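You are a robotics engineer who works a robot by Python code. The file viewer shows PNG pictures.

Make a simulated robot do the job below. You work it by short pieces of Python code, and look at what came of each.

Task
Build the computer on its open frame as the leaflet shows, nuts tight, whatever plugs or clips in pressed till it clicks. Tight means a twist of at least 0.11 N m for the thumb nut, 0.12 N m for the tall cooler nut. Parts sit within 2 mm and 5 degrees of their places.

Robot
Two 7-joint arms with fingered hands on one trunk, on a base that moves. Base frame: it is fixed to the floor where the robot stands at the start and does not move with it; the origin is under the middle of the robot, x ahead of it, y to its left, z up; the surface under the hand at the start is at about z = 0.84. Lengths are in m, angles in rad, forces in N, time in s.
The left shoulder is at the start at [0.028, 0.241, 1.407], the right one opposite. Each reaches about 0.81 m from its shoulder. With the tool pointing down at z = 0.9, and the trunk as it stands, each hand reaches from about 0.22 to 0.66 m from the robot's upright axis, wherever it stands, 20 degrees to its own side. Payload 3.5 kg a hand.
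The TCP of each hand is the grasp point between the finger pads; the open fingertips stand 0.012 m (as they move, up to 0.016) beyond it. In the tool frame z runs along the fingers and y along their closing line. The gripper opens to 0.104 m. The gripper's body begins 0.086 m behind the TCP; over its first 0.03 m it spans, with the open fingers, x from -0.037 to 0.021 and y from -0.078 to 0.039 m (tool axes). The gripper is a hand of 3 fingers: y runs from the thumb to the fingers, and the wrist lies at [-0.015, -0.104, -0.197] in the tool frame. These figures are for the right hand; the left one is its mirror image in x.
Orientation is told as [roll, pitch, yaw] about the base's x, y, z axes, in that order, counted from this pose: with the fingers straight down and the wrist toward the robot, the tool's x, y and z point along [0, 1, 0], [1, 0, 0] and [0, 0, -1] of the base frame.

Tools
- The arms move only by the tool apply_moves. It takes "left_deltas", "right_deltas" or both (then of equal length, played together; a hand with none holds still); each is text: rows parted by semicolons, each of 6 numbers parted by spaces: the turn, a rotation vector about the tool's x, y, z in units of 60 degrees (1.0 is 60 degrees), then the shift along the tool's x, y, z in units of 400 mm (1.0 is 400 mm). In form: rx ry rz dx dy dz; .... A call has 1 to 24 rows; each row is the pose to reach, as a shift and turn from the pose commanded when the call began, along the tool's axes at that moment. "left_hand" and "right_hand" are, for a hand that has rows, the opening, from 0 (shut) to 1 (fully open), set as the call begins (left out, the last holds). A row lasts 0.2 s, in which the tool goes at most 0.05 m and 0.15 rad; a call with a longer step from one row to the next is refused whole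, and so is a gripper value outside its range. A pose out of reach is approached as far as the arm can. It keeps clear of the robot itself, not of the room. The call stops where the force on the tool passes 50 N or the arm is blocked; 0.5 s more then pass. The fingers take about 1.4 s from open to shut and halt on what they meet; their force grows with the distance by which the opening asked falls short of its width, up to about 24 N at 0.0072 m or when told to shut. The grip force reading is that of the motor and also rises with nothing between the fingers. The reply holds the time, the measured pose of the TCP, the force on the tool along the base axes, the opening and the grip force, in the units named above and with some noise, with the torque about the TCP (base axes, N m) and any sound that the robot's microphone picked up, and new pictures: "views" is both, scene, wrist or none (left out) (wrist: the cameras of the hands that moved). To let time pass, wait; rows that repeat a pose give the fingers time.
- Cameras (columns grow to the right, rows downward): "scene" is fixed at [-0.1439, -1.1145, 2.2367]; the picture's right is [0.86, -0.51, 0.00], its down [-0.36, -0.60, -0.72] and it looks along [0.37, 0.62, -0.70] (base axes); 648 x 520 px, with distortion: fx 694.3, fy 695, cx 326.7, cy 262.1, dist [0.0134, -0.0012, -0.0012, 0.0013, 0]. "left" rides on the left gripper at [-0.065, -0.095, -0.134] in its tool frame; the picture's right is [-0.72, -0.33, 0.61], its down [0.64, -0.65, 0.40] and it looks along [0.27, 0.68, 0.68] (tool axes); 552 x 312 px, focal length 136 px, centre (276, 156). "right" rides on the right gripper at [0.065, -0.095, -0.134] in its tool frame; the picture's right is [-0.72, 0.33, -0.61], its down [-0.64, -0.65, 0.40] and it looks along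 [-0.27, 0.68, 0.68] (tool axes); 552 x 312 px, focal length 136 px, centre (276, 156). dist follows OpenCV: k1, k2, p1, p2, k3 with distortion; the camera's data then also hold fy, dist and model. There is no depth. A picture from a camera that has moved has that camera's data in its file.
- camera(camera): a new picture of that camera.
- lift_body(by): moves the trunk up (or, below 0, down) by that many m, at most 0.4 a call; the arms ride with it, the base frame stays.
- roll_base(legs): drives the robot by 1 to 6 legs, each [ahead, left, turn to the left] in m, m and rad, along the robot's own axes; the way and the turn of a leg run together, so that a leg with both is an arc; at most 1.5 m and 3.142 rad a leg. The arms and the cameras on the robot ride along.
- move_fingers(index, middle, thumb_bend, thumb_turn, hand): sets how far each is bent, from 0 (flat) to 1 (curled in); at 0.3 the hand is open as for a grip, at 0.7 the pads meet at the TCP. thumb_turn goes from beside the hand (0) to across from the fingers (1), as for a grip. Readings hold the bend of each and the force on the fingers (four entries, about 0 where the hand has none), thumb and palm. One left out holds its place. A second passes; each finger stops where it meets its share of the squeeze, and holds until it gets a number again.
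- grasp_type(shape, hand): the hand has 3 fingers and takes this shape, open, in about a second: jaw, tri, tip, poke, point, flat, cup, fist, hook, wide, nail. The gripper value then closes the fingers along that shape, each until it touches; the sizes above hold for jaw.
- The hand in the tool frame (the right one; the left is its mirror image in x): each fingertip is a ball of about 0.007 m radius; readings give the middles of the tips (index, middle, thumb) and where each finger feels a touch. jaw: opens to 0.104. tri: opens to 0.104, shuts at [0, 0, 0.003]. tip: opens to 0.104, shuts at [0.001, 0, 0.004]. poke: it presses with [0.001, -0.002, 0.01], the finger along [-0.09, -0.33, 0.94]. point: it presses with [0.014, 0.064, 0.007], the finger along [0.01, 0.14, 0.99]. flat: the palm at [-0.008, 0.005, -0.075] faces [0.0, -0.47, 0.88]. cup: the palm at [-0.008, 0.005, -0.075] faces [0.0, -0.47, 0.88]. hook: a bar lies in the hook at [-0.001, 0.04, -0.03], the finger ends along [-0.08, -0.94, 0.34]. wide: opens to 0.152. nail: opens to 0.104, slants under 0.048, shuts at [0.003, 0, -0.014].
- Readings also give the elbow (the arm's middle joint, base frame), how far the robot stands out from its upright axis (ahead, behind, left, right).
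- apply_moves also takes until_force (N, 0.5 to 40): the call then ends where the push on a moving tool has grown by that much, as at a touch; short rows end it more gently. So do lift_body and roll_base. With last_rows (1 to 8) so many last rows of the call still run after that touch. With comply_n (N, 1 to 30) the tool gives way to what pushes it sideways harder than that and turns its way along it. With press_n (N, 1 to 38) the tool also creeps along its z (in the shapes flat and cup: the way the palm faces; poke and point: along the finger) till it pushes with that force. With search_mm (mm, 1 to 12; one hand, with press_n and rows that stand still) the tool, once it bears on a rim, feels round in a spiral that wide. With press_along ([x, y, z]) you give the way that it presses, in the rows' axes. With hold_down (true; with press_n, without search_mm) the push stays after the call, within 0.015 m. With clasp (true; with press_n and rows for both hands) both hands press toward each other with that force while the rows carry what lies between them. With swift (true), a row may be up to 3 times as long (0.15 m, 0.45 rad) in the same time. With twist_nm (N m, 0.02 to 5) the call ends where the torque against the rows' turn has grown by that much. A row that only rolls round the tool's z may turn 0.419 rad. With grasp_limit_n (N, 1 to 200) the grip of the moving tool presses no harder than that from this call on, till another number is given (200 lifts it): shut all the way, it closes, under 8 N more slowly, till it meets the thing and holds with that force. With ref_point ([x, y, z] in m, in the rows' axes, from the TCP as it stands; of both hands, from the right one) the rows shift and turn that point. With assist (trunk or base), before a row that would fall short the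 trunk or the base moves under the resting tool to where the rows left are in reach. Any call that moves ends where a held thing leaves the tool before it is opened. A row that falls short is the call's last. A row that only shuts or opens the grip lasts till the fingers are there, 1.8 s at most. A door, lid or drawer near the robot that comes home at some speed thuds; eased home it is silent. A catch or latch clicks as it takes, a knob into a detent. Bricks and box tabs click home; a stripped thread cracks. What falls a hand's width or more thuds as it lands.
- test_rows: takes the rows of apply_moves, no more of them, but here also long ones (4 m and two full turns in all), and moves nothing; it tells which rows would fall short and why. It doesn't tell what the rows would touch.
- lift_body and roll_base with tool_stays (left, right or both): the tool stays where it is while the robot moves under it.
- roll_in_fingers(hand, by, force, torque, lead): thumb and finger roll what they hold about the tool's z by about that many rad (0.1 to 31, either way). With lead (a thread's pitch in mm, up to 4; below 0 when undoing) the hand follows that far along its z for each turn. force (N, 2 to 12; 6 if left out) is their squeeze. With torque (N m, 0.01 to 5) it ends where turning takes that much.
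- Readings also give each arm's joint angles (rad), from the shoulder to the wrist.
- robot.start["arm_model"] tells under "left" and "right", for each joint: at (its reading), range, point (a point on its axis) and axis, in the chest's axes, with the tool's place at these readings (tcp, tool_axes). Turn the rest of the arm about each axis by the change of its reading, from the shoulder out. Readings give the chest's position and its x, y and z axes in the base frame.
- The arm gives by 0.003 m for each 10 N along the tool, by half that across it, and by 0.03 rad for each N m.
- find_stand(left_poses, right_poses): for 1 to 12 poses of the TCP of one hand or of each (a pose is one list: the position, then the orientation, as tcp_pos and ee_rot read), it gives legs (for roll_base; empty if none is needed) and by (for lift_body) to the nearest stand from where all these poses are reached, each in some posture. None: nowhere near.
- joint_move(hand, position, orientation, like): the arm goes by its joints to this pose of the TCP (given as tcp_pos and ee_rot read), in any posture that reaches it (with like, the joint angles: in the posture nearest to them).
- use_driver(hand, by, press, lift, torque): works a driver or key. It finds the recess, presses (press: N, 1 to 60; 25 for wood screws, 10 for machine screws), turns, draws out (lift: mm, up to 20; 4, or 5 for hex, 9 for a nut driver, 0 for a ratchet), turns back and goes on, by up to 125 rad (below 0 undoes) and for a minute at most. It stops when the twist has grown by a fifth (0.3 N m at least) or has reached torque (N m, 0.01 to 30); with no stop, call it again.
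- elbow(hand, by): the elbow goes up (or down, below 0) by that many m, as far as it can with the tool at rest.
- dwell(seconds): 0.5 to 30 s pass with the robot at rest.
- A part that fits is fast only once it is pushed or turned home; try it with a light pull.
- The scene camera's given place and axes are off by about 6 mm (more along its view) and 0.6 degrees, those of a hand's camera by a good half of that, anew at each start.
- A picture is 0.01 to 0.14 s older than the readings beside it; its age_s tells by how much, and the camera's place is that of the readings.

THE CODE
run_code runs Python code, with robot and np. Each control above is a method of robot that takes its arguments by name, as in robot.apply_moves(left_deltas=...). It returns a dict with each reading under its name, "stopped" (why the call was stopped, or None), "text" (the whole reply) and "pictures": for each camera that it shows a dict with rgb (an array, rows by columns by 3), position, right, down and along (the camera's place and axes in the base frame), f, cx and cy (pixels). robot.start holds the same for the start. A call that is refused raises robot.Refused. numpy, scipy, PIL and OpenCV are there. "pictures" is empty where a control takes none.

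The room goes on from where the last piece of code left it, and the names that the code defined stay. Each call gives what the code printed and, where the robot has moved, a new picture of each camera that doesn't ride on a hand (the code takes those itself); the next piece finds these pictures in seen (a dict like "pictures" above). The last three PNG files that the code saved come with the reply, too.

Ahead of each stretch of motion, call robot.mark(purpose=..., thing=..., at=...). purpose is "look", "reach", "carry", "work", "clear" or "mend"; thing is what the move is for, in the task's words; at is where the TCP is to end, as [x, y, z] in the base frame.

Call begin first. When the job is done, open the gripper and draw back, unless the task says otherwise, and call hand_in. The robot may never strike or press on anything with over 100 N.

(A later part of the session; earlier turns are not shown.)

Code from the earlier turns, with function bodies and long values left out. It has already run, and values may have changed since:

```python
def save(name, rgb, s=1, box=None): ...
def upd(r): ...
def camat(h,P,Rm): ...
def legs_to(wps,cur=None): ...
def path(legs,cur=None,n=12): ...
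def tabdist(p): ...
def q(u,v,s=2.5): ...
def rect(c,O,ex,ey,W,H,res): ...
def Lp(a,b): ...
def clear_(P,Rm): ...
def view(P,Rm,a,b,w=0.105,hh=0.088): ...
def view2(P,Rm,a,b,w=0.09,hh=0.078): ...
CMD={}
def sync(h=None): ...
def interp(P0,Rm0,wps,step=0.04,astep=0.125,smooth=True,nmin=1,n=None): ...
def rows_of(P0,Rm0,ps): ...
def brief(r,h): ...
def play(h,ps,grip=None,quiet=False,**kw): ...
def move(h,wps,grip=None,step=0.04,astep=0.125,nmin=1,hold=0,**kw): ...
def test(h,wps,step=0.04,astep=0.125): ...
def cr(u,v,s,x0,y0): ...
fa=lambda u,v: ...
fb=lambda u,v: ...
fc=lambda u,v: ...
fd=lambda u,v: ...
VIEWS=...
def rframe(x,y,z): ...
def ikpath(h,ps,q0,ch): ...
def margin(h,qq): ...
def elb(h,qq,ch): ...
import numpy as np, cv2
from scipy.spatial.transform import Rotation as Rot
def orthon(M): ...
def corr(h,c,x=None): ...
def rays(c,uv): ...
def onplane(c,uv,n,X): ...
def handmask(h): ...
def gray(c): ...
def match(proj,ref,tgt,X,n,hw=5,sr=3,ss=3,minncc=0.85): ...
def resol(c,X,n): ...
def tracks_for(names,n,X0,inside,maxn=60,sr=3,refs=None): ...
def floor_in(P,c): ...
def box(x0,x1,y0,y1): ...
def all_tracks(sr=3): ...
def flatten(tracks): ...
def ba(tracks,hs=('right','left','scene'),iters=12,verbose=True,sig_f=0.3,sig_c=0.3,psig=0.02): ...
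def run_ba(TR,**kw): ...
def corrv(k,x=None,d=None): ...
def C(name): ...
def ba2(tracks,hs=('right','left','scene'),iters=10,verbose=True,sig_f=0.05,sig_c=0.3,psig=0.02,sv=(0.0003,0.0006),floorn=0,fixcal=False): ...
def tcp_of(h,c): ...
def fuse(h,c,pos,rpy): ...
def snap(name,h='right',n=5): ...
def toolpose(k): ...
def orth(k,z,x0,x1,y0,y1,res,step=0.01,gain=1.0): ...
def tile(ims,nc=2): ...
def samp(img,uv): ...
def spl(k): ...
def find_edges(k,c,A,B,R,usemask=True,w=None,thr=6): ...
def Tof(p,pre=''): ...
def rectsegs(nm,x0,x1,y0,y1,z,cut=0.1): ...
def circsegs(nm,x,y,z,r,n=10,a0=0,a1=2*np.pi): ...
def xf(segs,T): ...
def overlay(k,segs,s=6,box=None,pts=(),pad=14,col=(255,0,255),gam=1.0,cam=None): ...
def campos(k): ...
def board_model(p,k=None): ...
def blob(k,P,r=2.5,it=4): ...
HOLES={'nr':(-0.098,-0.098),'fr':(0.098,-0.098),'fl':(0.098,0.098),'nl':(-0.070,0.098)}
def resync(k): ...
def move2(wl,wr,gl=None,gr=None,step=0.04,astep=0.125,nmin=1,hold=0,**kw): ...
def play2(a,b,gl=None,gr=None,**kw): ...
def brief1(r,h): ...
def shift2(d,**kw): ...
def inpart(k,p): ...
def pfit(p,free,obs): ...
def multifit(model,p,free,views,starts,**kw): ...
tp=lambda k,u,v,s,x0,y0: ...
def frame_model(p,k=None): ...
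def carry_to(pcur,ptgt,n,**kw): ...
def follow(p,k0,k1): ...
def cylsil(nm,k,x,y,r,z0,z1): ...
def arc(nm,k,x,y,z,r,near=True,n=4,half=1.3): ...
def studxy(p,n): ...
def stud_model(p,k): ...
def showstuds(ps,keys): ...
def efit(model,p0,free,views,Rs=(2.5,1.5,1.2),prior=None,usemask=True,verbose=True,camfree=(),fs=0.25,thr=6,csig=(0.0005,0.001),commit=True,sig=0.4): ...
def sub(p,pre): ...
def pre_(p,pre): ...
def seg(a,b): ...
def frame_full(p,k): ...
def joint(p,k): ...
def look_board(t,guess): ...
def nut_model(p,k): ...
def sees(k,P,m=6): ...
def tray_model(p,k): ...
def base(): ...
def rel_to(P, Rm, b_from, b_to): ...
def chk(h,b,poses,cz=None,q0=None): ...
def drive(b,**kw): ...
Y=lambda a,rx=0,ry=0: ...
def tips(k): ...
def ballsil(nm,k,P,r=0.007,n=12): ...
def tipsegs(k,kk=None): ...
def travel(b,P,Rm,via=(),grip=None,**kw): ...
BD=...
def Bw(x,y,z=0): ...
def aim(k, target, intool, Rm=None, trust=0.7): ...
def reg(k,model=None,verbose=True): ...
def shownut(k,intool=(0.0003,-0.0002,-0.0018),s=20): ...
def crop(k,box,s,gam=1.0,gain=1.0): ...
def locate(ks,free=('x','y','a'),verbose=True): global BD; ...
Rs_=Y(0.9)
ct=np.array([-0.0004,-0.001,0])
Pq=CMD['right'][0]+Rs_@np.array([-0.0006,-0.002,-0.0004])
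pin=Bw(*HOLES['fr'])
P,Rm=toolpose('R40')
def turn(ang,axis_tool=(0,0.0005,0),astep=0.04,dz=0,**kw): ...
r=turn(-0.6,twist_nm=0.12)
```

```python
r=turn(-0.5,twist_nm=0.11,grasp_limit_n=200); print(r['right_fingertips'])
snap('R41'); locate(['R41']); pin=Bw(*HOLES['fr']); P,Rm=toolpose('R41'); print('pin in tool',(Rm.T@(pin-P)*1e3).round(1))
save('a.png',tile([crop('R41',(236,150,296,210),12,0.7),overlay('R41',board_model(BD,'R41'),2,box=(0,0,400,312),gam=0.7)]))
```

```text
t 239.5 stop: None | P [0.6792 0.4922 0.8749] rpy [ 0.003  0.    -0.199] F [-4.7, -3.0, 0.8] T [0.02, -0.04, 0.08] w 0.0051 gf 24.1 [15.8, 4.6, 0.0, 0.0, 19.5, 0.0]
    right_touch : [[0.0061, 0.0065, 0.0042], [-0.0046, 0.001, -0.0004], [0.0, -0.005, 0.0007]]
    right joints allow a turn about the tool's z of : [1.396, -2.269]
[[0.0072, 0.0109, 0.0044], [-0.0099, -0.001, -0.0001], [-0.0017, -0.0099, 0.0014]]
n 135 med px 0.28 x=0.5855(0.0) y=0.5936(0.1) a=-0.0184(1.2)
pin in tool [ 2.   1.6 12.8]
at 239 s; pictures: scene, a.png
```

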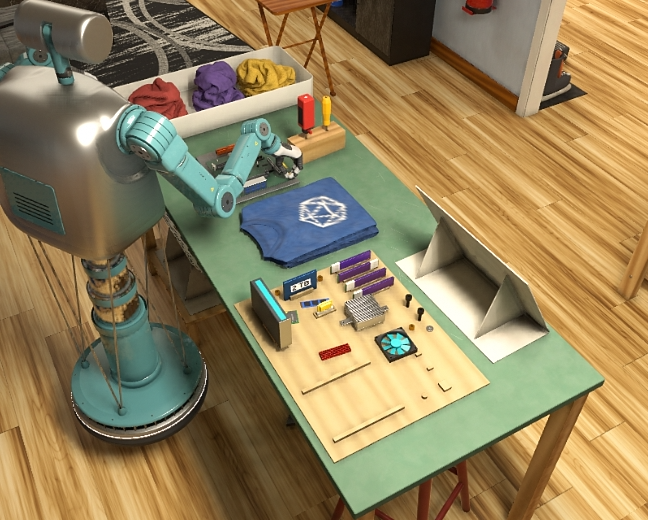

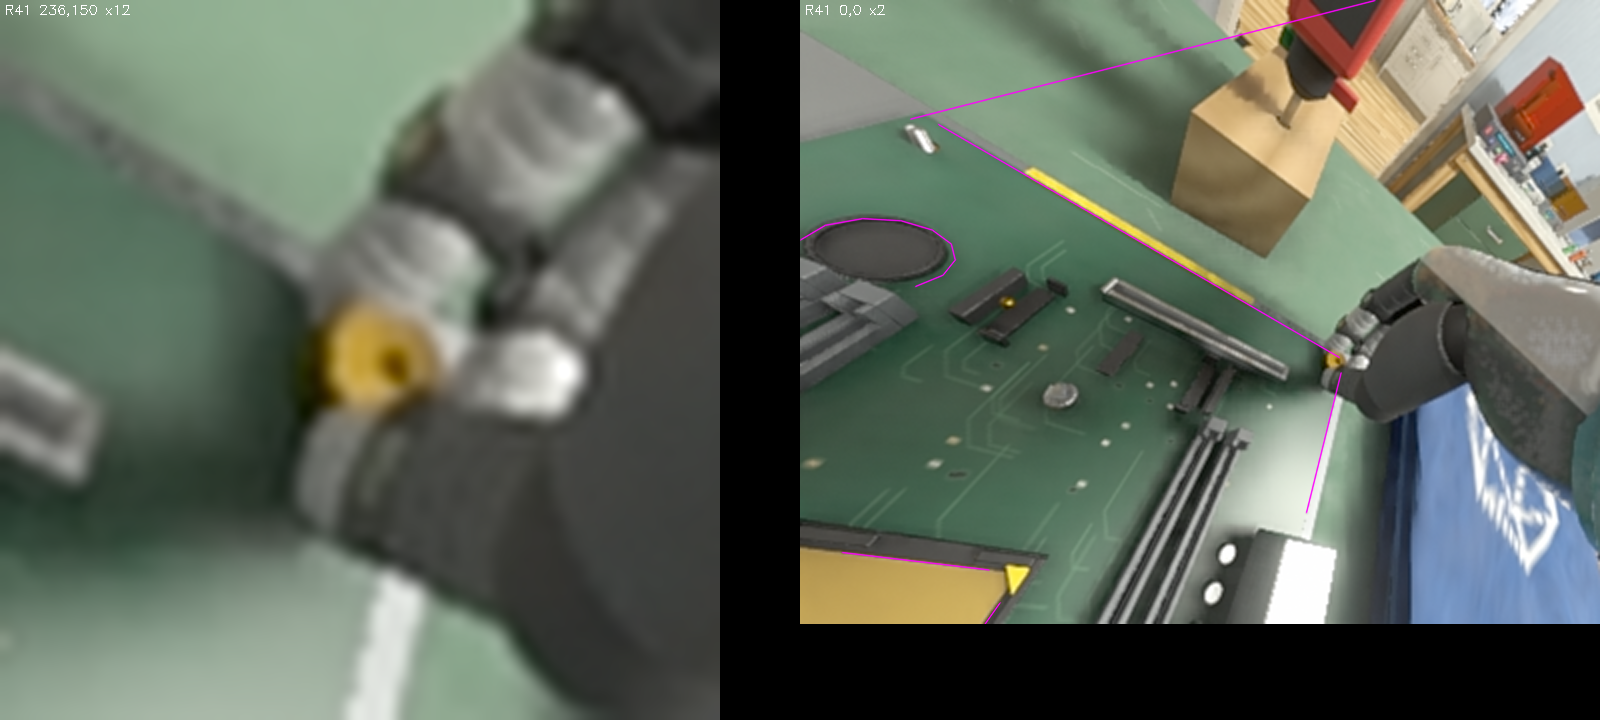

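```python
r=upd(robot.dwell(seconds=0.5)); brief(r,'right'); print('left T',r['left_ft_torque'],r['right_fingertips'])
r=move('right',[CMD['right']],grip=0.2,hold=2); print(r['right_fingertips'])
snap('R42',n=10); snap('S42','scene',4)
def clipseg(k,A,B,near=0.03):
    c=VIEWS[k][1]; cp=campos(k); al_=np.array(c['along']); da=(A-cp)@al_; db=(B-cp)@al_
    if max(da,db)<near+0.002: return None
    if da<near: A=A+(B-A)*(near-da)/(db-da)
    elif db<near: B=B+(A-B)*(near-db)/(da-db)
    return A,B
_bm=board_model
def board_model(p,k=None):
    o=_bm(p,k)
    if k is None: return o
    out={}
    for n,s_ in o.items():
        if n[0]=='o':
            for j in range(3):
                c_=clipseg(k,s_[0]+(s_[1]-s_[0])*j/3,s_[0]+(s_[1]-s_[0])*(j+1)/3)
                if c_ is not None: out[n+str(j)]=c_
        else:
            c_=clipseg(k,s_[0],s_[1])
            if c_ is not None: out[n]=c_
    return out
BD=efit(board_model,BD,['x','y','a','bx','by','br'],['R42'],camfree=['R42'],thr=4,Rs=(3,2,1.2),verbose=2); efit(board_model,BD,['x','y','a'],['S42'],thr=4)
pin=Bw(*HOLES['fr']); P,Rm=toolpose('R42'); print('pin in tool',(Rm.T@(pin-P)*1e3).round(1))
nn=efit(nut_model,dict(x=pin[0],y=pin[1],z=0.866,h=0.0102,r=0.007),['z'],['R42'],usemask=False)
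save('a.png',tile([overlay('R42',nut_model(nn,'R42'),12,box=(236,150,296,210),pts=[[pin[0],pin[1],nn['z']+0.0102]],gam=0.7),overlay('R42',board_model(BD,'R42'),2,box=(0,0,400,312),gam=0.7)]))
```

```text
t 240.0 stop: None | P [0.6792 0.4922 0.8749] rpy [ 0.005  0.    -0.2  ] F [-4.5, -2.9, 0.6] T [0.03, -0.06, 0.06] w 0.0051 gf 23.9 [15.9, 4.7, 0.0, 0.1, 19.4, 0.0]
    left_mean force : [0.12, 0.07, -0.03]
    right_mean force : [-4.6, -2.66, -0.05]
    right_touch : [[0.0061, 0.0065, 0.0047], [-0.005, 0.0009, 0.0], [0.0, -0.0044, 0.0]]
left T [-0.03, -0.02, 0.05] [[0.0072, 0.0109, 0.0044], [-0.0099, -0.001, -0.0001], [-0.0017, -0.0099, 0.0014]]
t 242.4 stop: None | P [0.6791 0.4916 0.8756] rpy [ 0.008 -0.001 -0.199] F [0.7, 0.6, -0.6] T [0.02, -0.02, 0.03] w 0.021 gf 0.0 [0.0, 0.0, 0.0, 0.1, 0.1, 0.0]
    left_mean force : [0.09, -0.16, -0.11]
    right_mean force : [-0.8, -0.16, -0.02]
    right joints allow a turn about the tool's z of : [1.396, -2.269]
[[0.0095, 0.018, 0.0039], [-0.0094, 0.0179, 0.0046], [0.0001, -0.0181, 0.0029]]
n 226 med px 0.088 x=0.5855(0.5) y=0.5939(0.5) a=-0.0158(1.0) bx=0.0558(0.1) by=0.0707(0.1) br=0.0120(0.1)
  cams {'R42': ([0.0, -0.0, -1.0], [0.2, 0.2, -0.0])}
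[('R42', 'o-y0', 5, 0.82), ('R42', 'o+x0', 19, 0.2), ('R42', 'o+x1', 36, -0.02), ('R42', 'o+x2', 54, -0.01), ('R42', 'o+y0', 23, -0.0), ('R42', 'g-y', 6, -0.04), ('R42', 'g+x', 37, -0.02), ('R42', 'b0', 6, 0.32), ('R42', 'b1', 4, -0.16), ('R42', 'b2', 2, -0.7), ('R42', 'b3', 5, 0.04), ('R42', 'b4', 7, -0.22), ('R42', 'b5', 8, 0.31), ('R42', 'b6', 8, 0.1), ('R42', 'b7', 6, -0.21)]
n 113 med px 0.279 x=0.5848(0.3) y=0.5937(0.4) a=-0.0108(4.2)
pin in tool [ 3.3  1.9 12. ]
n 24 med px 0.223 z=0.8655(0.3)
at 242 s; pictures: scene, a.png
```

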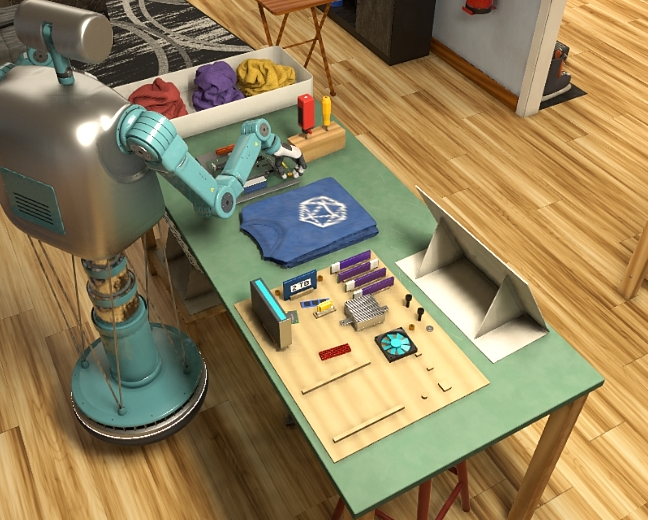

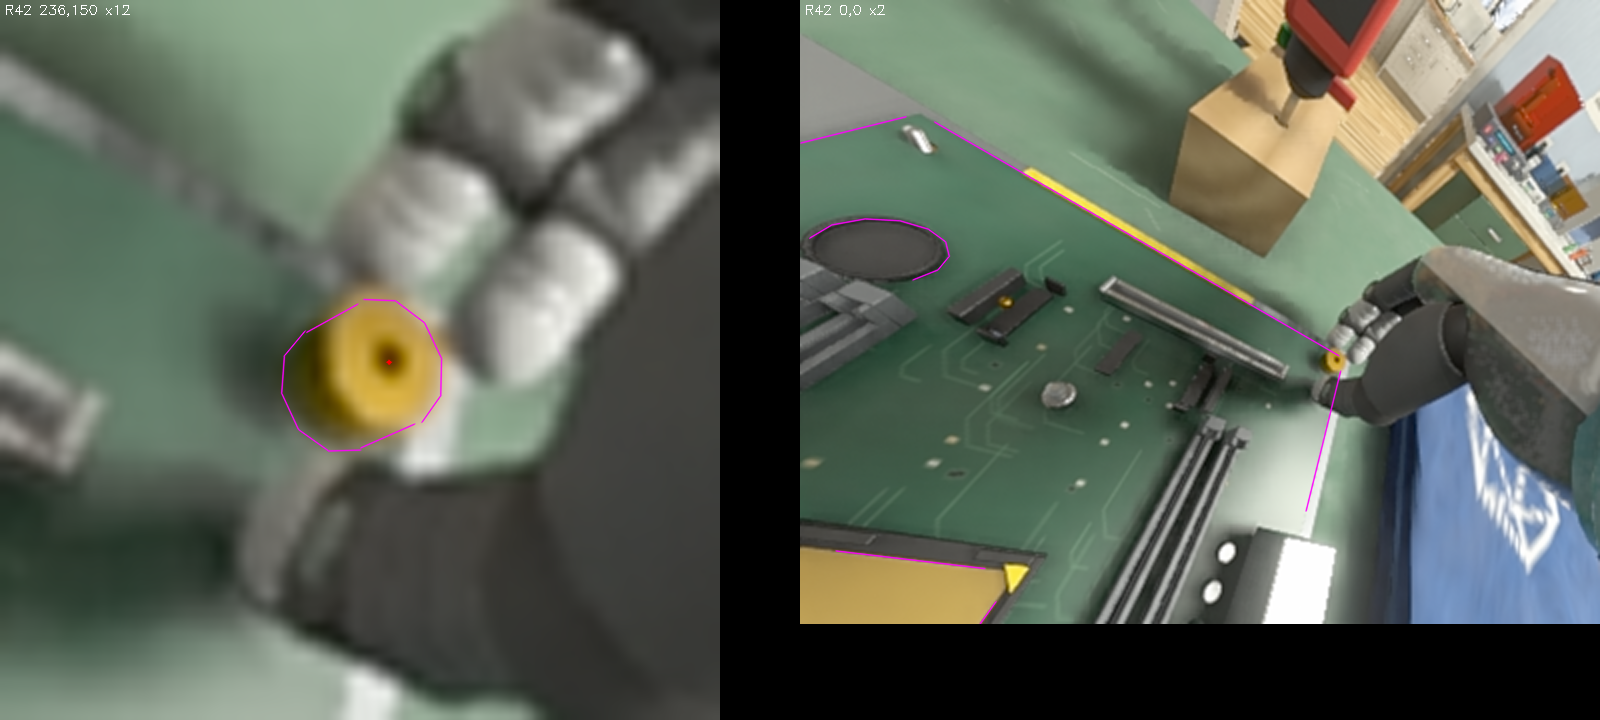

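```python
robot.mark(purpose='mend',thing='thumb nut',at=[float(pin[0]),float(pin[1]),0.876])
P,Rm=CMD['right']; Rs_=Y(0.9)
r=move('right',[(P+[0,0,0.016],Y(0.0)),(np.r_[pin[:2],0.895],Rs_)],step=0.02,astep=0.14,quiet=True)
r=upd(robot.grasp_type(shape='tip',hand='right'))
snap('R43'); locate(['R43']); pin=Bw(*HOLES['fr'])
ct=np.array([0.0003,-0.0007,0])
Pq=aim('R43',np.r_[pin[:2],0.8765],ct,Rs_)
r=move('right',[(Pq+[0,0,0.016],Rs_)],grip=0.21,nmin=5,quiet=True)
r=move('right',[(Pq,Rs_)],step=0.008); print(r['right_fingertips'])
snap('R44'); locate(['R44']); pin=Bw(*HOLES['fr']); P,Rm=toolpose('R44'); print('pin in tool',(Rm.T@(pin-P)*1e3).round(1))
nn=efit(nut_model,dict(x=pin[0],y=pin[1],z=0.866,h=0.0102,r=0.007),['z'],['R44'],usemask=False)
save('a.png',overlay('R44',{**nut_model(nn,'R44'),**tipsegs('R44')},12,box=(236,150,296,210),pts=[[pin[0],pin[1],nn['z']+0.0102]],gam=0.7))
```

```text
n 352 med px 0.136 x=0.5846(0.0) y=0.5931(0.0) a=-0.0129(0.7)
t 248.8 stop: None | P [0.6815 0.4957 0.875 ] rpy [-0.001 -0.006  0.898] F [0.1, -0.1, -0.8] T [0.03, -0.03, -0.02] w 0.0227 gf 0.0 [0.1, 0.1, 0.1, 0.1, 0.0, 0.1]
    right joints allow a turn about the tool's z of : [2.618, -1.222]
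[[-0.0001, 0.0179, 0.0036], [-0.0089, -0.0035, -0.0476], [-0.0006, -0.0192, 0.003]]
n 302 med px 0.129 x=0.5847(0.0) y=0.5933(0.0) a=-0.0119(0.7)
pin in tool [-0.3 -1.3 12.1]
n 20 med px 0.133 z=0.8654(0.3)
at 249 s; pictures: scene, a.png
```

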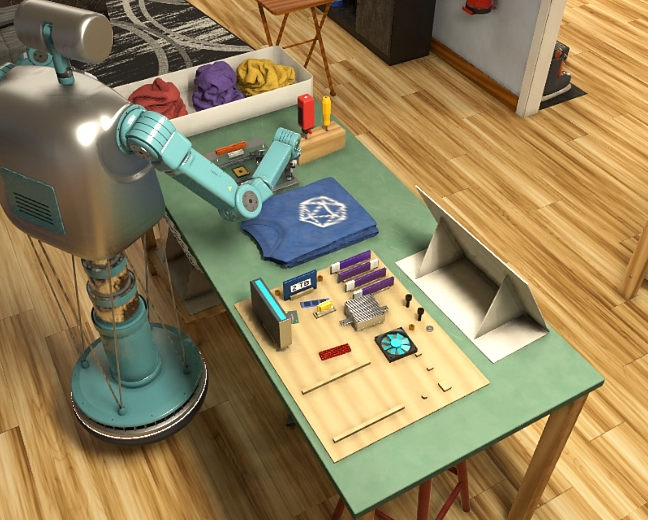

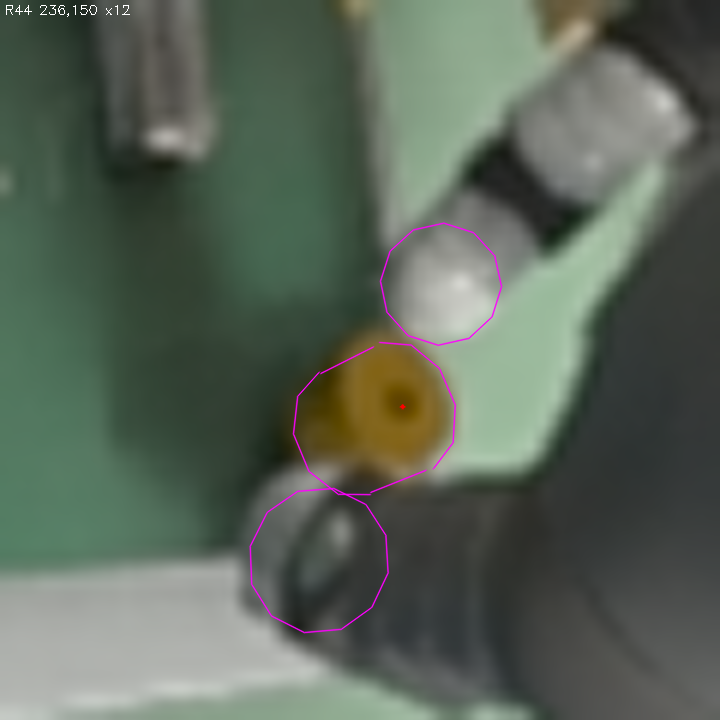

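```python
robot.mark(purpose='work',thing='thumb nut',at=[float(pin[0]),float(pin[1]),0.876])
r=move('right',[(CMD['right'][0]+[0,0,0.001],Rs_)],quiet=True)
t0=r['time']
r=upd(robot.roll_in_fingers(hand='right',by=3.0,force=12,torque=0.125,lead=0.05)); brief(r,'right'); print(r['right_fingertips'],'dur',r['time']-t0); sync('right')
snap('R45'); locate(['R45']); pin=Bw(*HOLES['fr']); P,Rm=toolpose('R45'); print('pin in tool',(Rm.T@(pin-P)*1e3).round(1))
nn=efit(nut_model,dict(x=pin[0],y=pin[1],z=0.866,h=0.0102,r=0.007),['z'],['R45'],usemask=False)
save('a.png',overlay('R45',{**nut_model(nn,'R45'),**tipsegs('R45')},12,box=(236,150,296,210),pts=[[pin[0],pin[1],nn['z']+0.0102]],gam=0.7))
```

```text
t 276.8 stop: None | P [0.6805 0.4815 0.8743] rpy [ 0.016 -0.008 -0.668] F [-0.8, 0.1, 3.3] T [0.07, 0.06, 0.03] w 0.0191 gf 0.0 [0.0, 0.0, 0.0, 0.1, 4.5, 0.1]
    left_mean force : [0.08, 0.04, -0.04]
    right_mean force : [-0.06, -2.0, 3.44]
    right_touch : [None, None, [0.0057, -0.0218, 0.0117]]
    fingers rolled : 3.002
    strokes : 5
[[-0.0003, 0.0152, 0.0041], [-0.0085, -0.0031, -0.0469], [0.0008, -0.0186, 0.0034]] dur 27.400000000000006
n 112 med px 0.182 x=0.5863(0.0) y=0.5927(0.2) a=-0.0217(1.0)
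pin in tool [ 9.4 -5.8 11.1]
n 24 med px 0.251 z=0.8637(0.3)
at 277 s; pictures: scene, a.png
```

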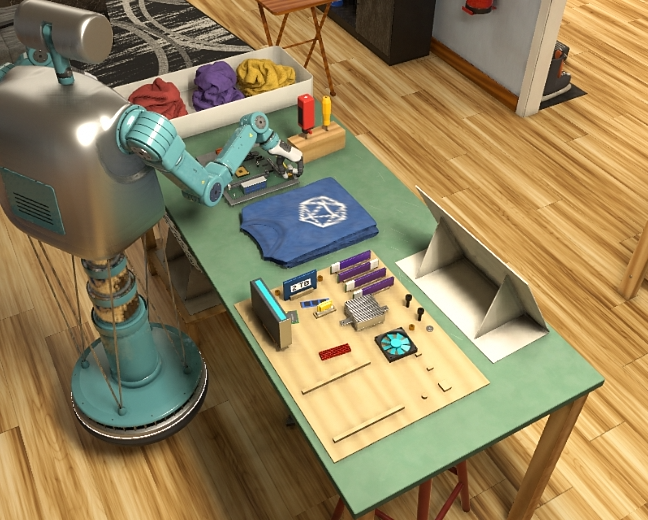

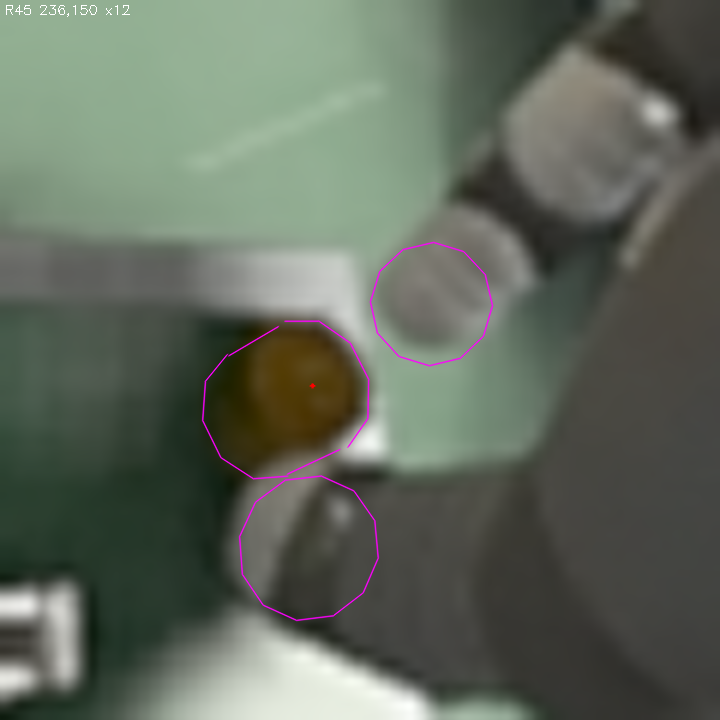

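```python
robot.mark(purpose='mend',thing='thumb nut',at=[float(pin[0]),float(pin[1]),0.876])
P,Rm=CMD['right']; Rs_=Y(0.9)
r=move('right',[(P+[0,0,0.018],Rm),(np.r_[pin[:2],0.897],Rs_)],step=0.02,astep=0.14,grip=0.24); print(r['right_fingertips'],r['right_bend'])
snap('R46',n=8); locate(['R46']); pin=Bw(*HOLES['fr']); print(pin)
nn=efit(nut_model,dict(x=pin[0],y=pin[1],z=0.865,h=0.0102,r=0.007),['z'],['R46'],usemask=False)
r=upd(robot.move_fingers(thumb_turn=0.88,hand='right')); print(r['right_fingertips'],r['right_bend'],r['right_shape'])
snap('R47')
save('a.png',tile([overlay(k,{**nut_model(nn,k),**tipsegs(k)},12,box=(230,150,290,215),pts=[[pin[0],pin[1],nn['z']+0.0102]],gam=0.7) for k in ('R46','R47')]))
```

```text
t 279.8 stop: None | P [0.6826 0.4923 0.8981] rpy [-0.004  0.     0.901] F [-0.4, -0.4, 0.2] T [0.0, 0.03, 0.01] w 0.0238 gf 0.1 [0.0, 0.0, 0.0, 0.1, 0.1, 0.1]
    right joints allow a turn about the tool's z of : [2.618, -1.222]
[[-0.0002, 0.0196, 0.0038], [-0.0072, -0.0036, -0.0484], [-0.0003, -0.0198, 0.0031]] [0.6, 0.93, 0.61, 1.0]
n 352 med px 0.141 x=0.5849(0.0) y=0.5933(0.0) a=-0.0126(0.7)
[0.6817 0.4941 0.8631]
n 22 med px 0.197 z=0.8664(0.3)
[[-0.0002, 0.0196, 0.0038], [-0.0072, -0.0036, -0.0484], [0.0161, -0.0218, 0.0027]] [0.6, 0.93, 0.6, 0.92] fingers
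at 281 s; pictures: scene, a.png
```

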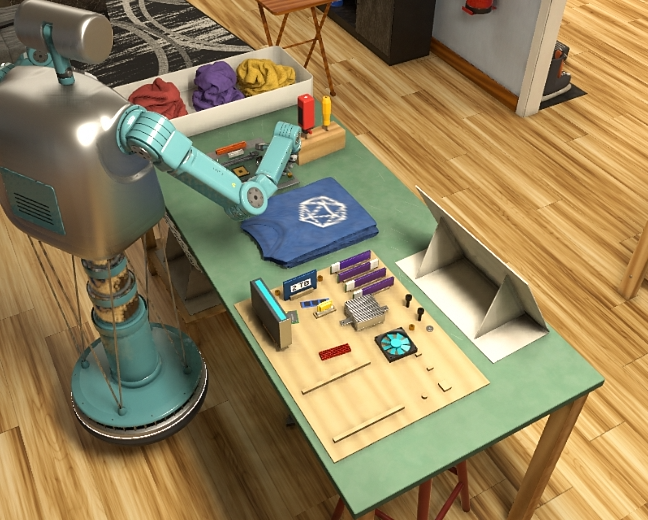

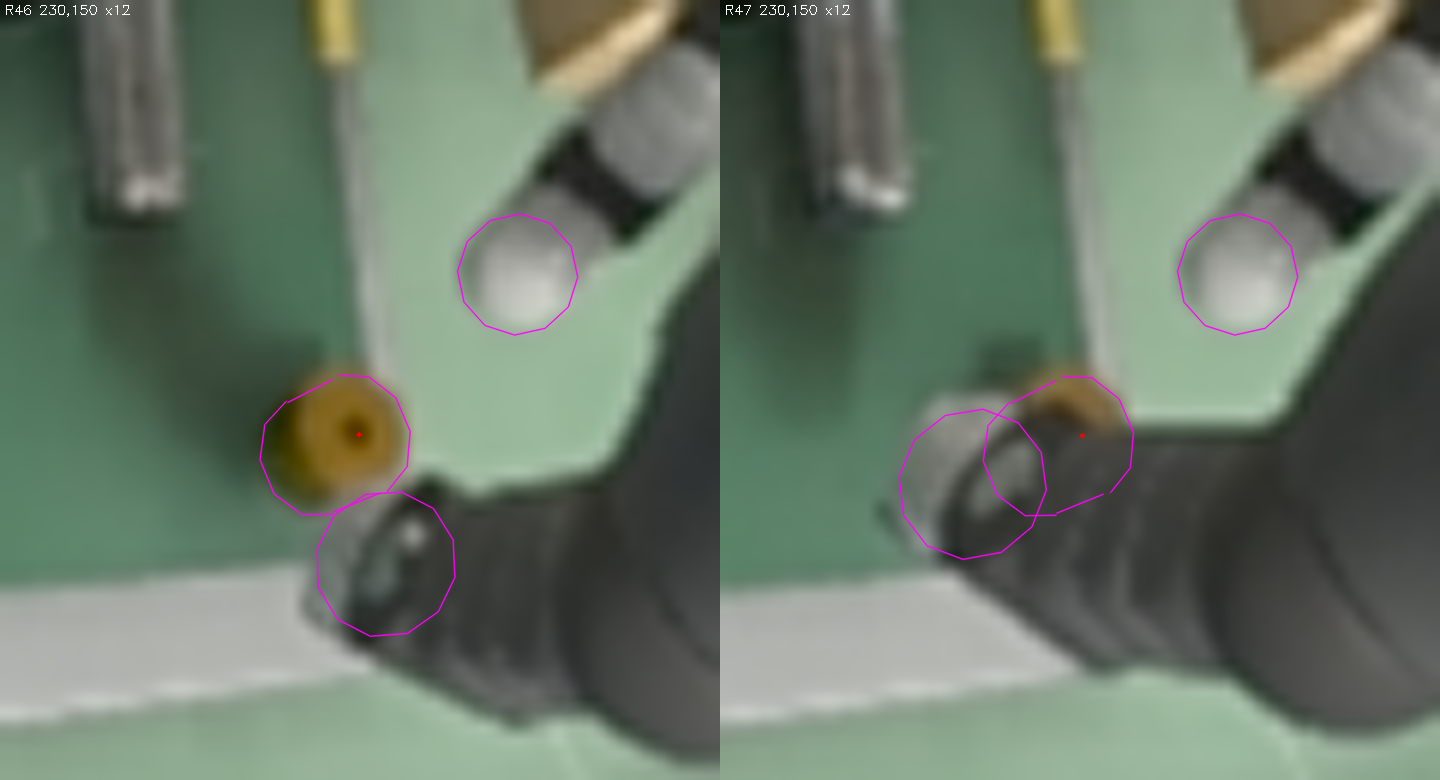

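```python
r=upd(robot.move_fingers(thumb_turn=0.925,hand='right')); print(r['right_fingertips'])
ct=np.array([0.005,-0.001,0])
Pq=aim('R46',np.r_[pin[:2],0.8765],ct,Rs_,trust=0.3)
robot.mark(purpose='work',thing='thumb nut',at=Pq.tolist())
r=move('right',[(Pq,Rs_)],step=0.011); print(r['right_fingertips'],r['right_shape'])
snap('R48'); locate(['R48']); pin=Bw(*HOLES['fr']); P,Rm=toolpose('R48'); print('pin in tool',(Rm.T@(pin-P)*1e3).round(1))
save('a.png',overlay('R48',{**nut_model(dict(nn,x=pin[0],y=pin[1],z=0.866),'R48'),**tipsegs('R48')},12,box=(230,150,290,215),gam=0.7))
```

```text
[[-0.0002, 0.0196, 0.0038], [-0.0072, -0.0036, -0.0484], [0.01, -0.0222, 0.0026]]
t 282.5 stop: None | P [0.6858 0.4928 0.8767] rpy [-0.003  0.     0.896] F [-0.1, 0.2, -0.4] T [0.02, -0.02, -0.05] w 0.0274 gf 0.1 [0.1, 0.1, 0.0, 0.0, 0.0, 0.1]
    right joints allow a turn about the tool's z of : [2.443, -1.222]
[[-0.0002, 0.0196, 0.0038], [-0.0072, -0.0036, -0.0484], [0.01, -0.0222, 0.0026]] fingers
n 302 med px 0.237 x=0.5842(0.1) y=0.5932(0.0) a=-0.0112(0.9)
pin in tool [ 5.2 -1.8 14. ]
at 282 s; pictures: scene, a.png
```

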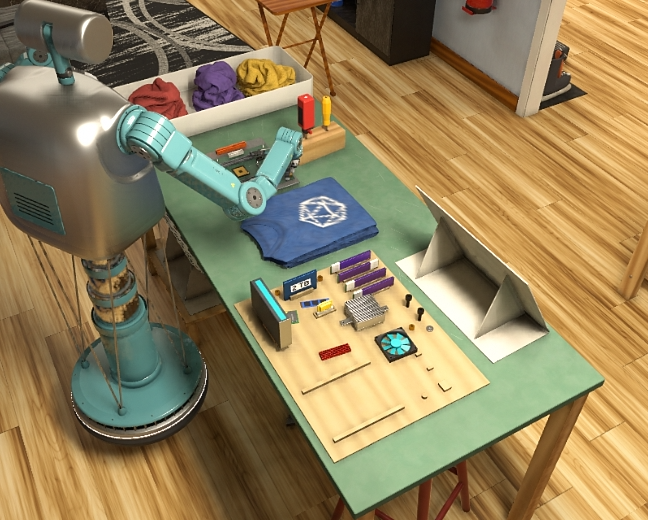

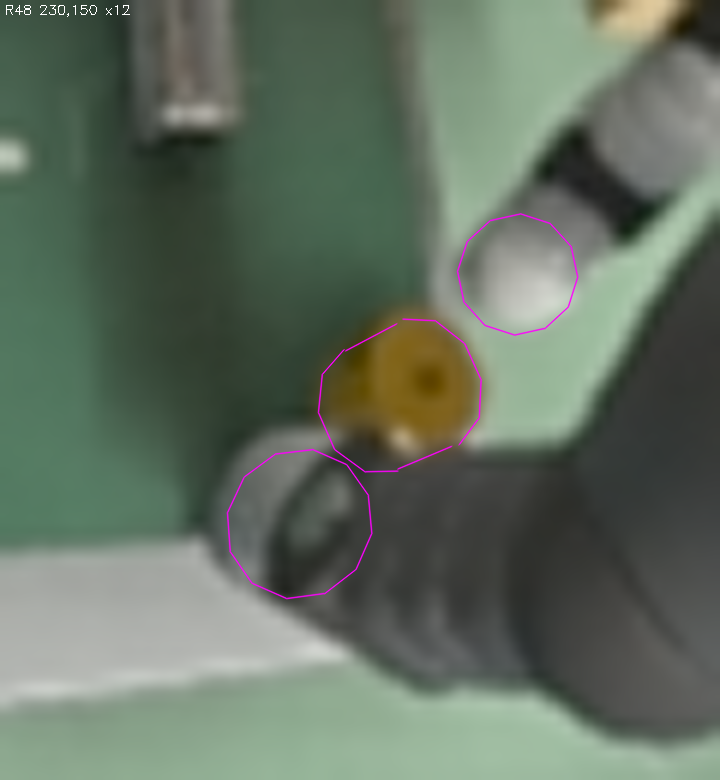

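```python
def fshow(r):
    print('t',r['time'],'F',r['right_wrist_force'],'T',r['right_ft_torque'],'ff',r['right_finger forces'],'bend',r['right_bend'],'tips',(np.array(r['right_fingertips'])[[0,2]]*1e3).round(1).tolist(),'touch',[None if t is None else (np.array(t)*1e3).round(1).tolist() for t in r.get('right_touch',[])],r['stopped'] or '')
r=upd(robot.move_fingers(index=0.72,thumb_bend=0.72,hand='right')); fshow(r)
Ts=[r['right_ft_torque'][2]]
for i in range(2):
    r=upd(robot.dwell(seconds=0.5)); fshow(r); Ts.append(r['right_ft_torque'][2])
print(np.mean(Ts))
snap('R49'); save('a.png',crop('R49',(230,150,290,215),12,0.7))
```

```text
t 283.8 F [0.7, 4.8, -1.8] T [-0.01, 0.05, -0.03] ff [0.0, 0.0, 0.1, 0.1, 0.0, 0.0] bend [0.7, 0.93, 0.72, 0.95] tips [[8.1, 7.8, 3.1], [13.8, 4.1, -1.0]] touch [] 
t 284.3 F [0.3, 8.1, 0.2] T [0.0, -0.02, -0.1] ff [0.0, 0.1, 0.0, 0.0, 0.1, 0.0] bend [0.72, 0.93, 0.74, 0.95] tips [[7.6, 3.2, 2.9], [14.1, 0.0, -1.1]] touch [] 
t 284.8 F [0.2, 8.5, 1.1] T [0.03, 0.03, -0.02] ff [6.9, 0.0, 0.0, 0.1, 0.1, 0.1] bend [0.72, 0.93, 0.73, 0.95] tips [[7.9, 3.1, 1.7], [14.9, -1.3, 0.0]] touch [[7.3, 0.1, 2.6], None, None] 
-0.049999999999999996
at 285 s; pictures: scene, a.png
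```

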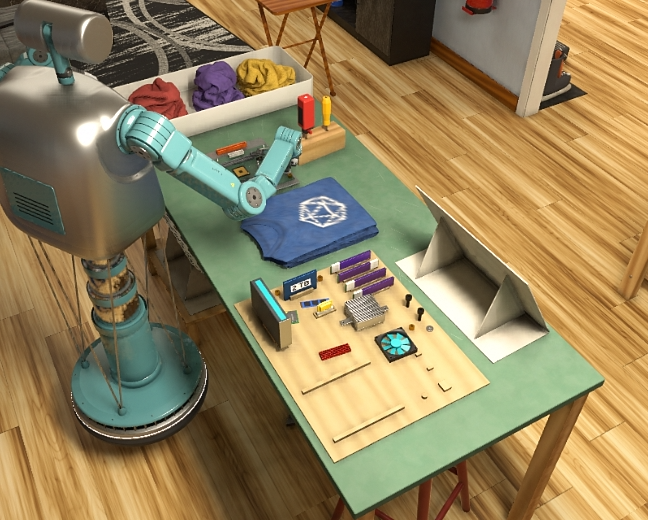

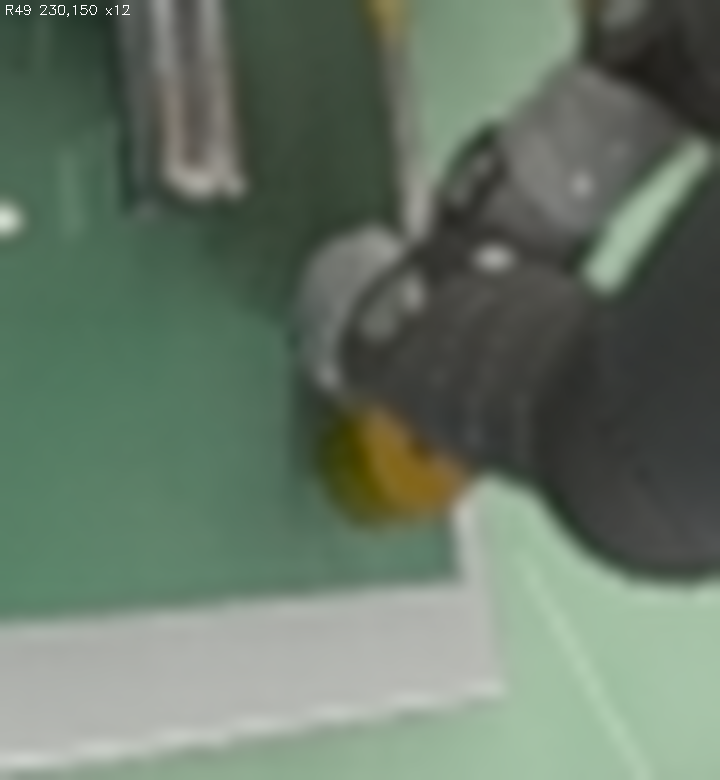

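```python
robot.mark(purpose='mend',thing='thumb nut',at=Pq.tolist())
r=upd(robot.move_fingers(index=0.6,thumb_bend=0.6,thumb_turn=0.87,hand='right')); fshow(r)
snap('R50'); locate(['R50']); BD=efit(board_model,BD,['x','y','a'],['R50'],thr=4,Rs=(8,5,3,2,1.2)); pin=Bw(*HOLES['fr']); P,Rm=toolpose('R50'); print('pin in tool',(Rm.T@(pin-P)*1e3).round(1))
save('a.png',tile([overlay('R50',{**nut_model(dict(nn,x=pin[0],y=pin[1],z=0.866),'R50'),**tipsegs('R50')},10,box=(230,150,290,215),gam=0.7),overlay('R50',board_model(BD,'R50'),3,box=(0,40,300,260),gam=0.7)]))
```

```text
t 286.0 F [-0.4, -0.1, -0.3] T [0.0, 0.02, -0.06] ff [0.1, 0.0, 0.1, 0.0, 0.0, 0.0] bend [0.6, 0.93, 0.6, 0.91] tips [[6.7, 19.6, 3.8], [16.6, -22.5, 2.8]] touch [] 
n 300 med px 0.147 x=0.5852(0.0) y=0.5926(0.0) a=-0.0181(0.8)
n 300 med px 0.147 x=0.5852(0.0) y=0.5926(0.0) a=-0.0181(0.8)
pin in tool [ 4.6 -3.  13.5]
at 286 s; pictures: scene, a.png
```

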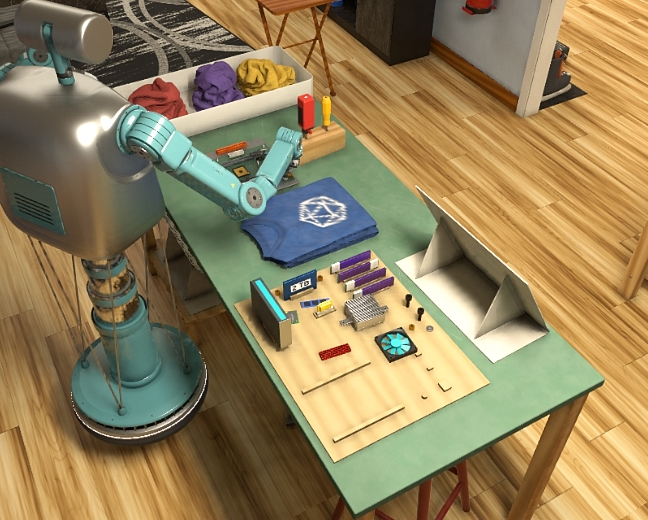

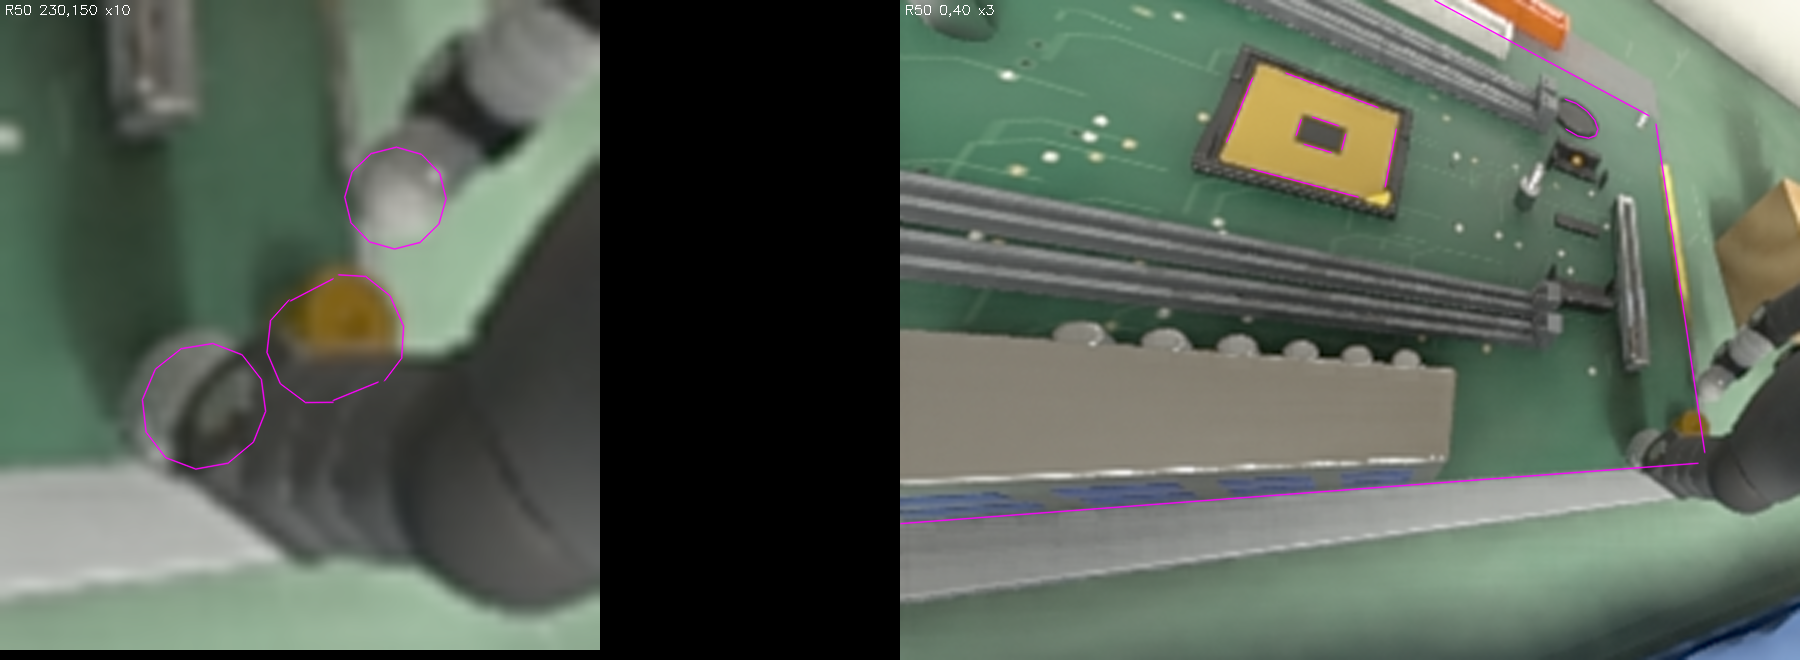

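```python
def shift_tool(d,**kw):
    P,Rm=CMD['right']; return move('right',[(P+Rm@np.array(d),Rm)],**kw)
r=shift_tool([-0.008,-0.002,0.0003],quiet=True)
r=upd(robot.move_fingers(thumb_turn=0.90,hand='right')); fshow(r)
snap('R51'); locate(['R51']); pin=Bw(*HOLES['fr']); P,Rm=toolpose('R51'); pt_=Rm.T@(pin-P)*1e3; print('pin in tool',pt_.round(1))
if abs(pt_[0]-12.6)<1.2:
    robot.mark(purpose='work',thing='thumb nut',at=P.tolist())
    r=upd(robot.move_fingers(index=0.71,thumb_bend=0.71,hand='right')); fshow(r)
    for i in range(2): r=upd(robot.dwell(seconds=0.5)); fshow(r)
snap('R52'); save('a.png',tile([crop(k,(225,150,290,215),11,0.7) for k in ('R51','R52')]))
```

```text
t 287.5 F [0.0, 0.3, -0.4] T [0.0, -0.01, 0.02] ff [0.0, 0.0, 0.0, 0.1, 0.0, 0.1] bend [0.6, 0.93, 0.59, 0.94] tips [[6.5, 19.9, 4.4], [12.9, -21.9, 2.7]] touch [] 
n 306 med px 0.193 x=0.5850(0.1) y=0.5924(0.0) a=-0.0183(0.8)
pin in tool [12.6 -0.9 13.6]
t 288.8 F [-2.8, -8.1, 2.1] T [-0.03, 0.04, 0.1] ff [6.7, 0.0, 0.0, 0.0, 13.4, 0.0] bend [0.68, 0.93, 0.7, 0.94] tips [[5.0, 8.9, 4.7], [14.7, -10.1, 4.4]] touch [[8.9, 5.2, 4.2], None, [14.1, -4.8, 3.7]] 
t 289.3 F [-0.1, -5.5, 1.3] T [0.01, 0.02, 0.12] ff [5.7, 0.1, 0.1, 0.0, 9.9, 0.0] bend [0.69, 0.93, 0.7, 0.94] tips [[5.0, 7.8, 3.4], [15.6, -12.4, 4.9]] touch [[8.8, 5.4, 4.0], None, [14.5, -6.3, 3.4]] 
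t 289.8 F [-0.3, -5.4, 0.9] T [-0.02, 0.01, 0.08] ff [5.8, 0.0, 0.0, 0.0, 9.9, 0.0] bend [0.69, 0.93, 0.7, 0.94] tips [[5.1, 7.7, 4.2], [15.6, -12.4, 4.9]] touch [[8.7, 4.6, 4.4], None, [13.8, -6.9, 3.2]]
at 290 s; pictures: scene, a.png
```

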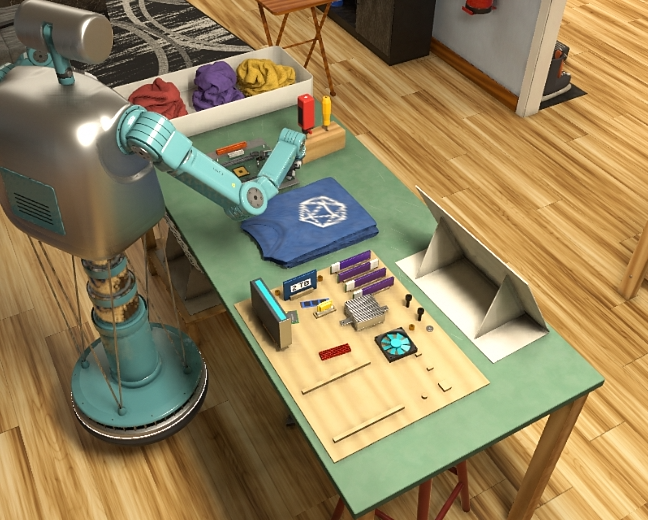

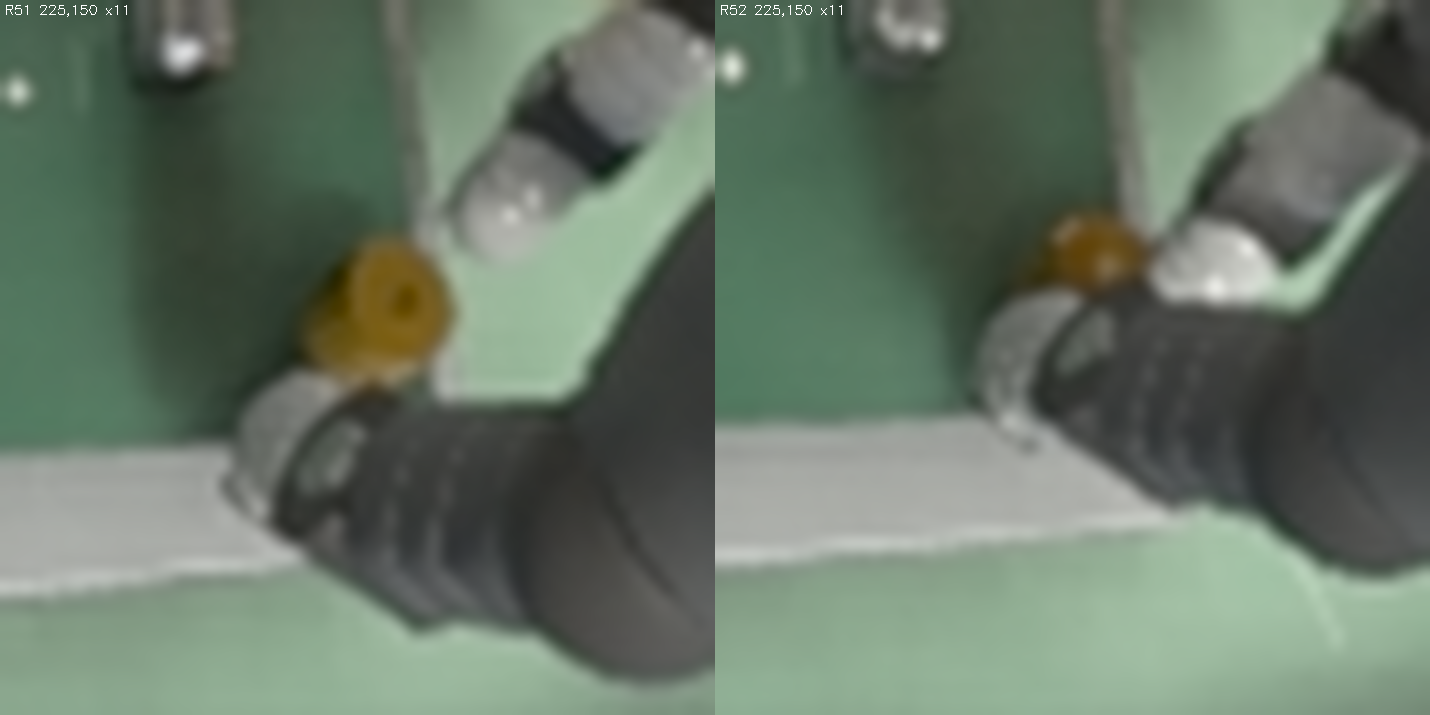

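```python
r=upd(robot.move_fingers(index=0.6,thumb_bend=0.6,hand='right')); fshow(r)
snap('R53'); locate(['R53']); pin=Bw(*HOLES['fr']); P,Rm=toolpose('R53'); pt_=Rm.T@(pin-P); print('pin in tool',(pt_*1e3).round(1))
r=shift_tool([pt_[0]-0.0003,pt_[1]+0.0005,0.0003],grip=0.22,nmin=2); fshow(r); print(r['right_shape'])
snap('R54'); locate(['R54']); pin=Bw(*HOLES['fr']); P,Rm=toolpose('R54'); pt_=Rm.T@(pin-P); print('pin in tool',(pt_*1e3).round(1))
save('a.png',overlay('R54',{**nut_model(dict(nn,x=pin[0],y=pin[1],z=0.866),'R54'),**tipsegs('R54')},12,box=(230,150,290,215),gam=0.7))
```

```text
t 291.0 F [-0.3, -0.7, -0.4] T [0.04, 0.0, 0.01] ff [0.1, 0.0, 0.0, 0.0, 0.0, 0.0] bend [0.6, 0.93, 0.59, 0.93] tips [[5.9, 19.6, 4.5], [14.1, -23.2, 3.7]] touch [] 
n 306 med px 0.207 x=0.5847(0.1) y=0.5923(0.0) a=-0.0184(0.8)
pin in tool [12.6 -1.  13.5]
t 291.9 stop: None | P [0.681  0.4924 0.877 ] rpy [-0.005 -0.001  0.897] F [-1.1, 0.8, -0.6] T [-0.02, -0.02, -0.01] w 0.0211 gf 0.1 [0.1, 0.0, 0.0, 0.0, 0.2, 0.0]
    right joints allow a turn about the tool's z of : [2.443, -1.222]
t 291.9 F [-1.1, 0.8, -0.6] T [-0.02, -0.02, -0.01] ff [0.1, 0.0, 0.0, 0.0, 0.2, 0.0] bend [0.65, 0.94, 0.62, 1.0] tips [[1.4, 13.3, 3.3], [0.3, -15.1, 2.2]] touch [] 
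tip
n 310 med px 0.233 x=0.5840(0.1) y=0.5925(0.0) a=-0.0169(0.8)
pin in tool [ 0.2  0.4 13.9]
at 292 s; pictures: scene, a.png
```

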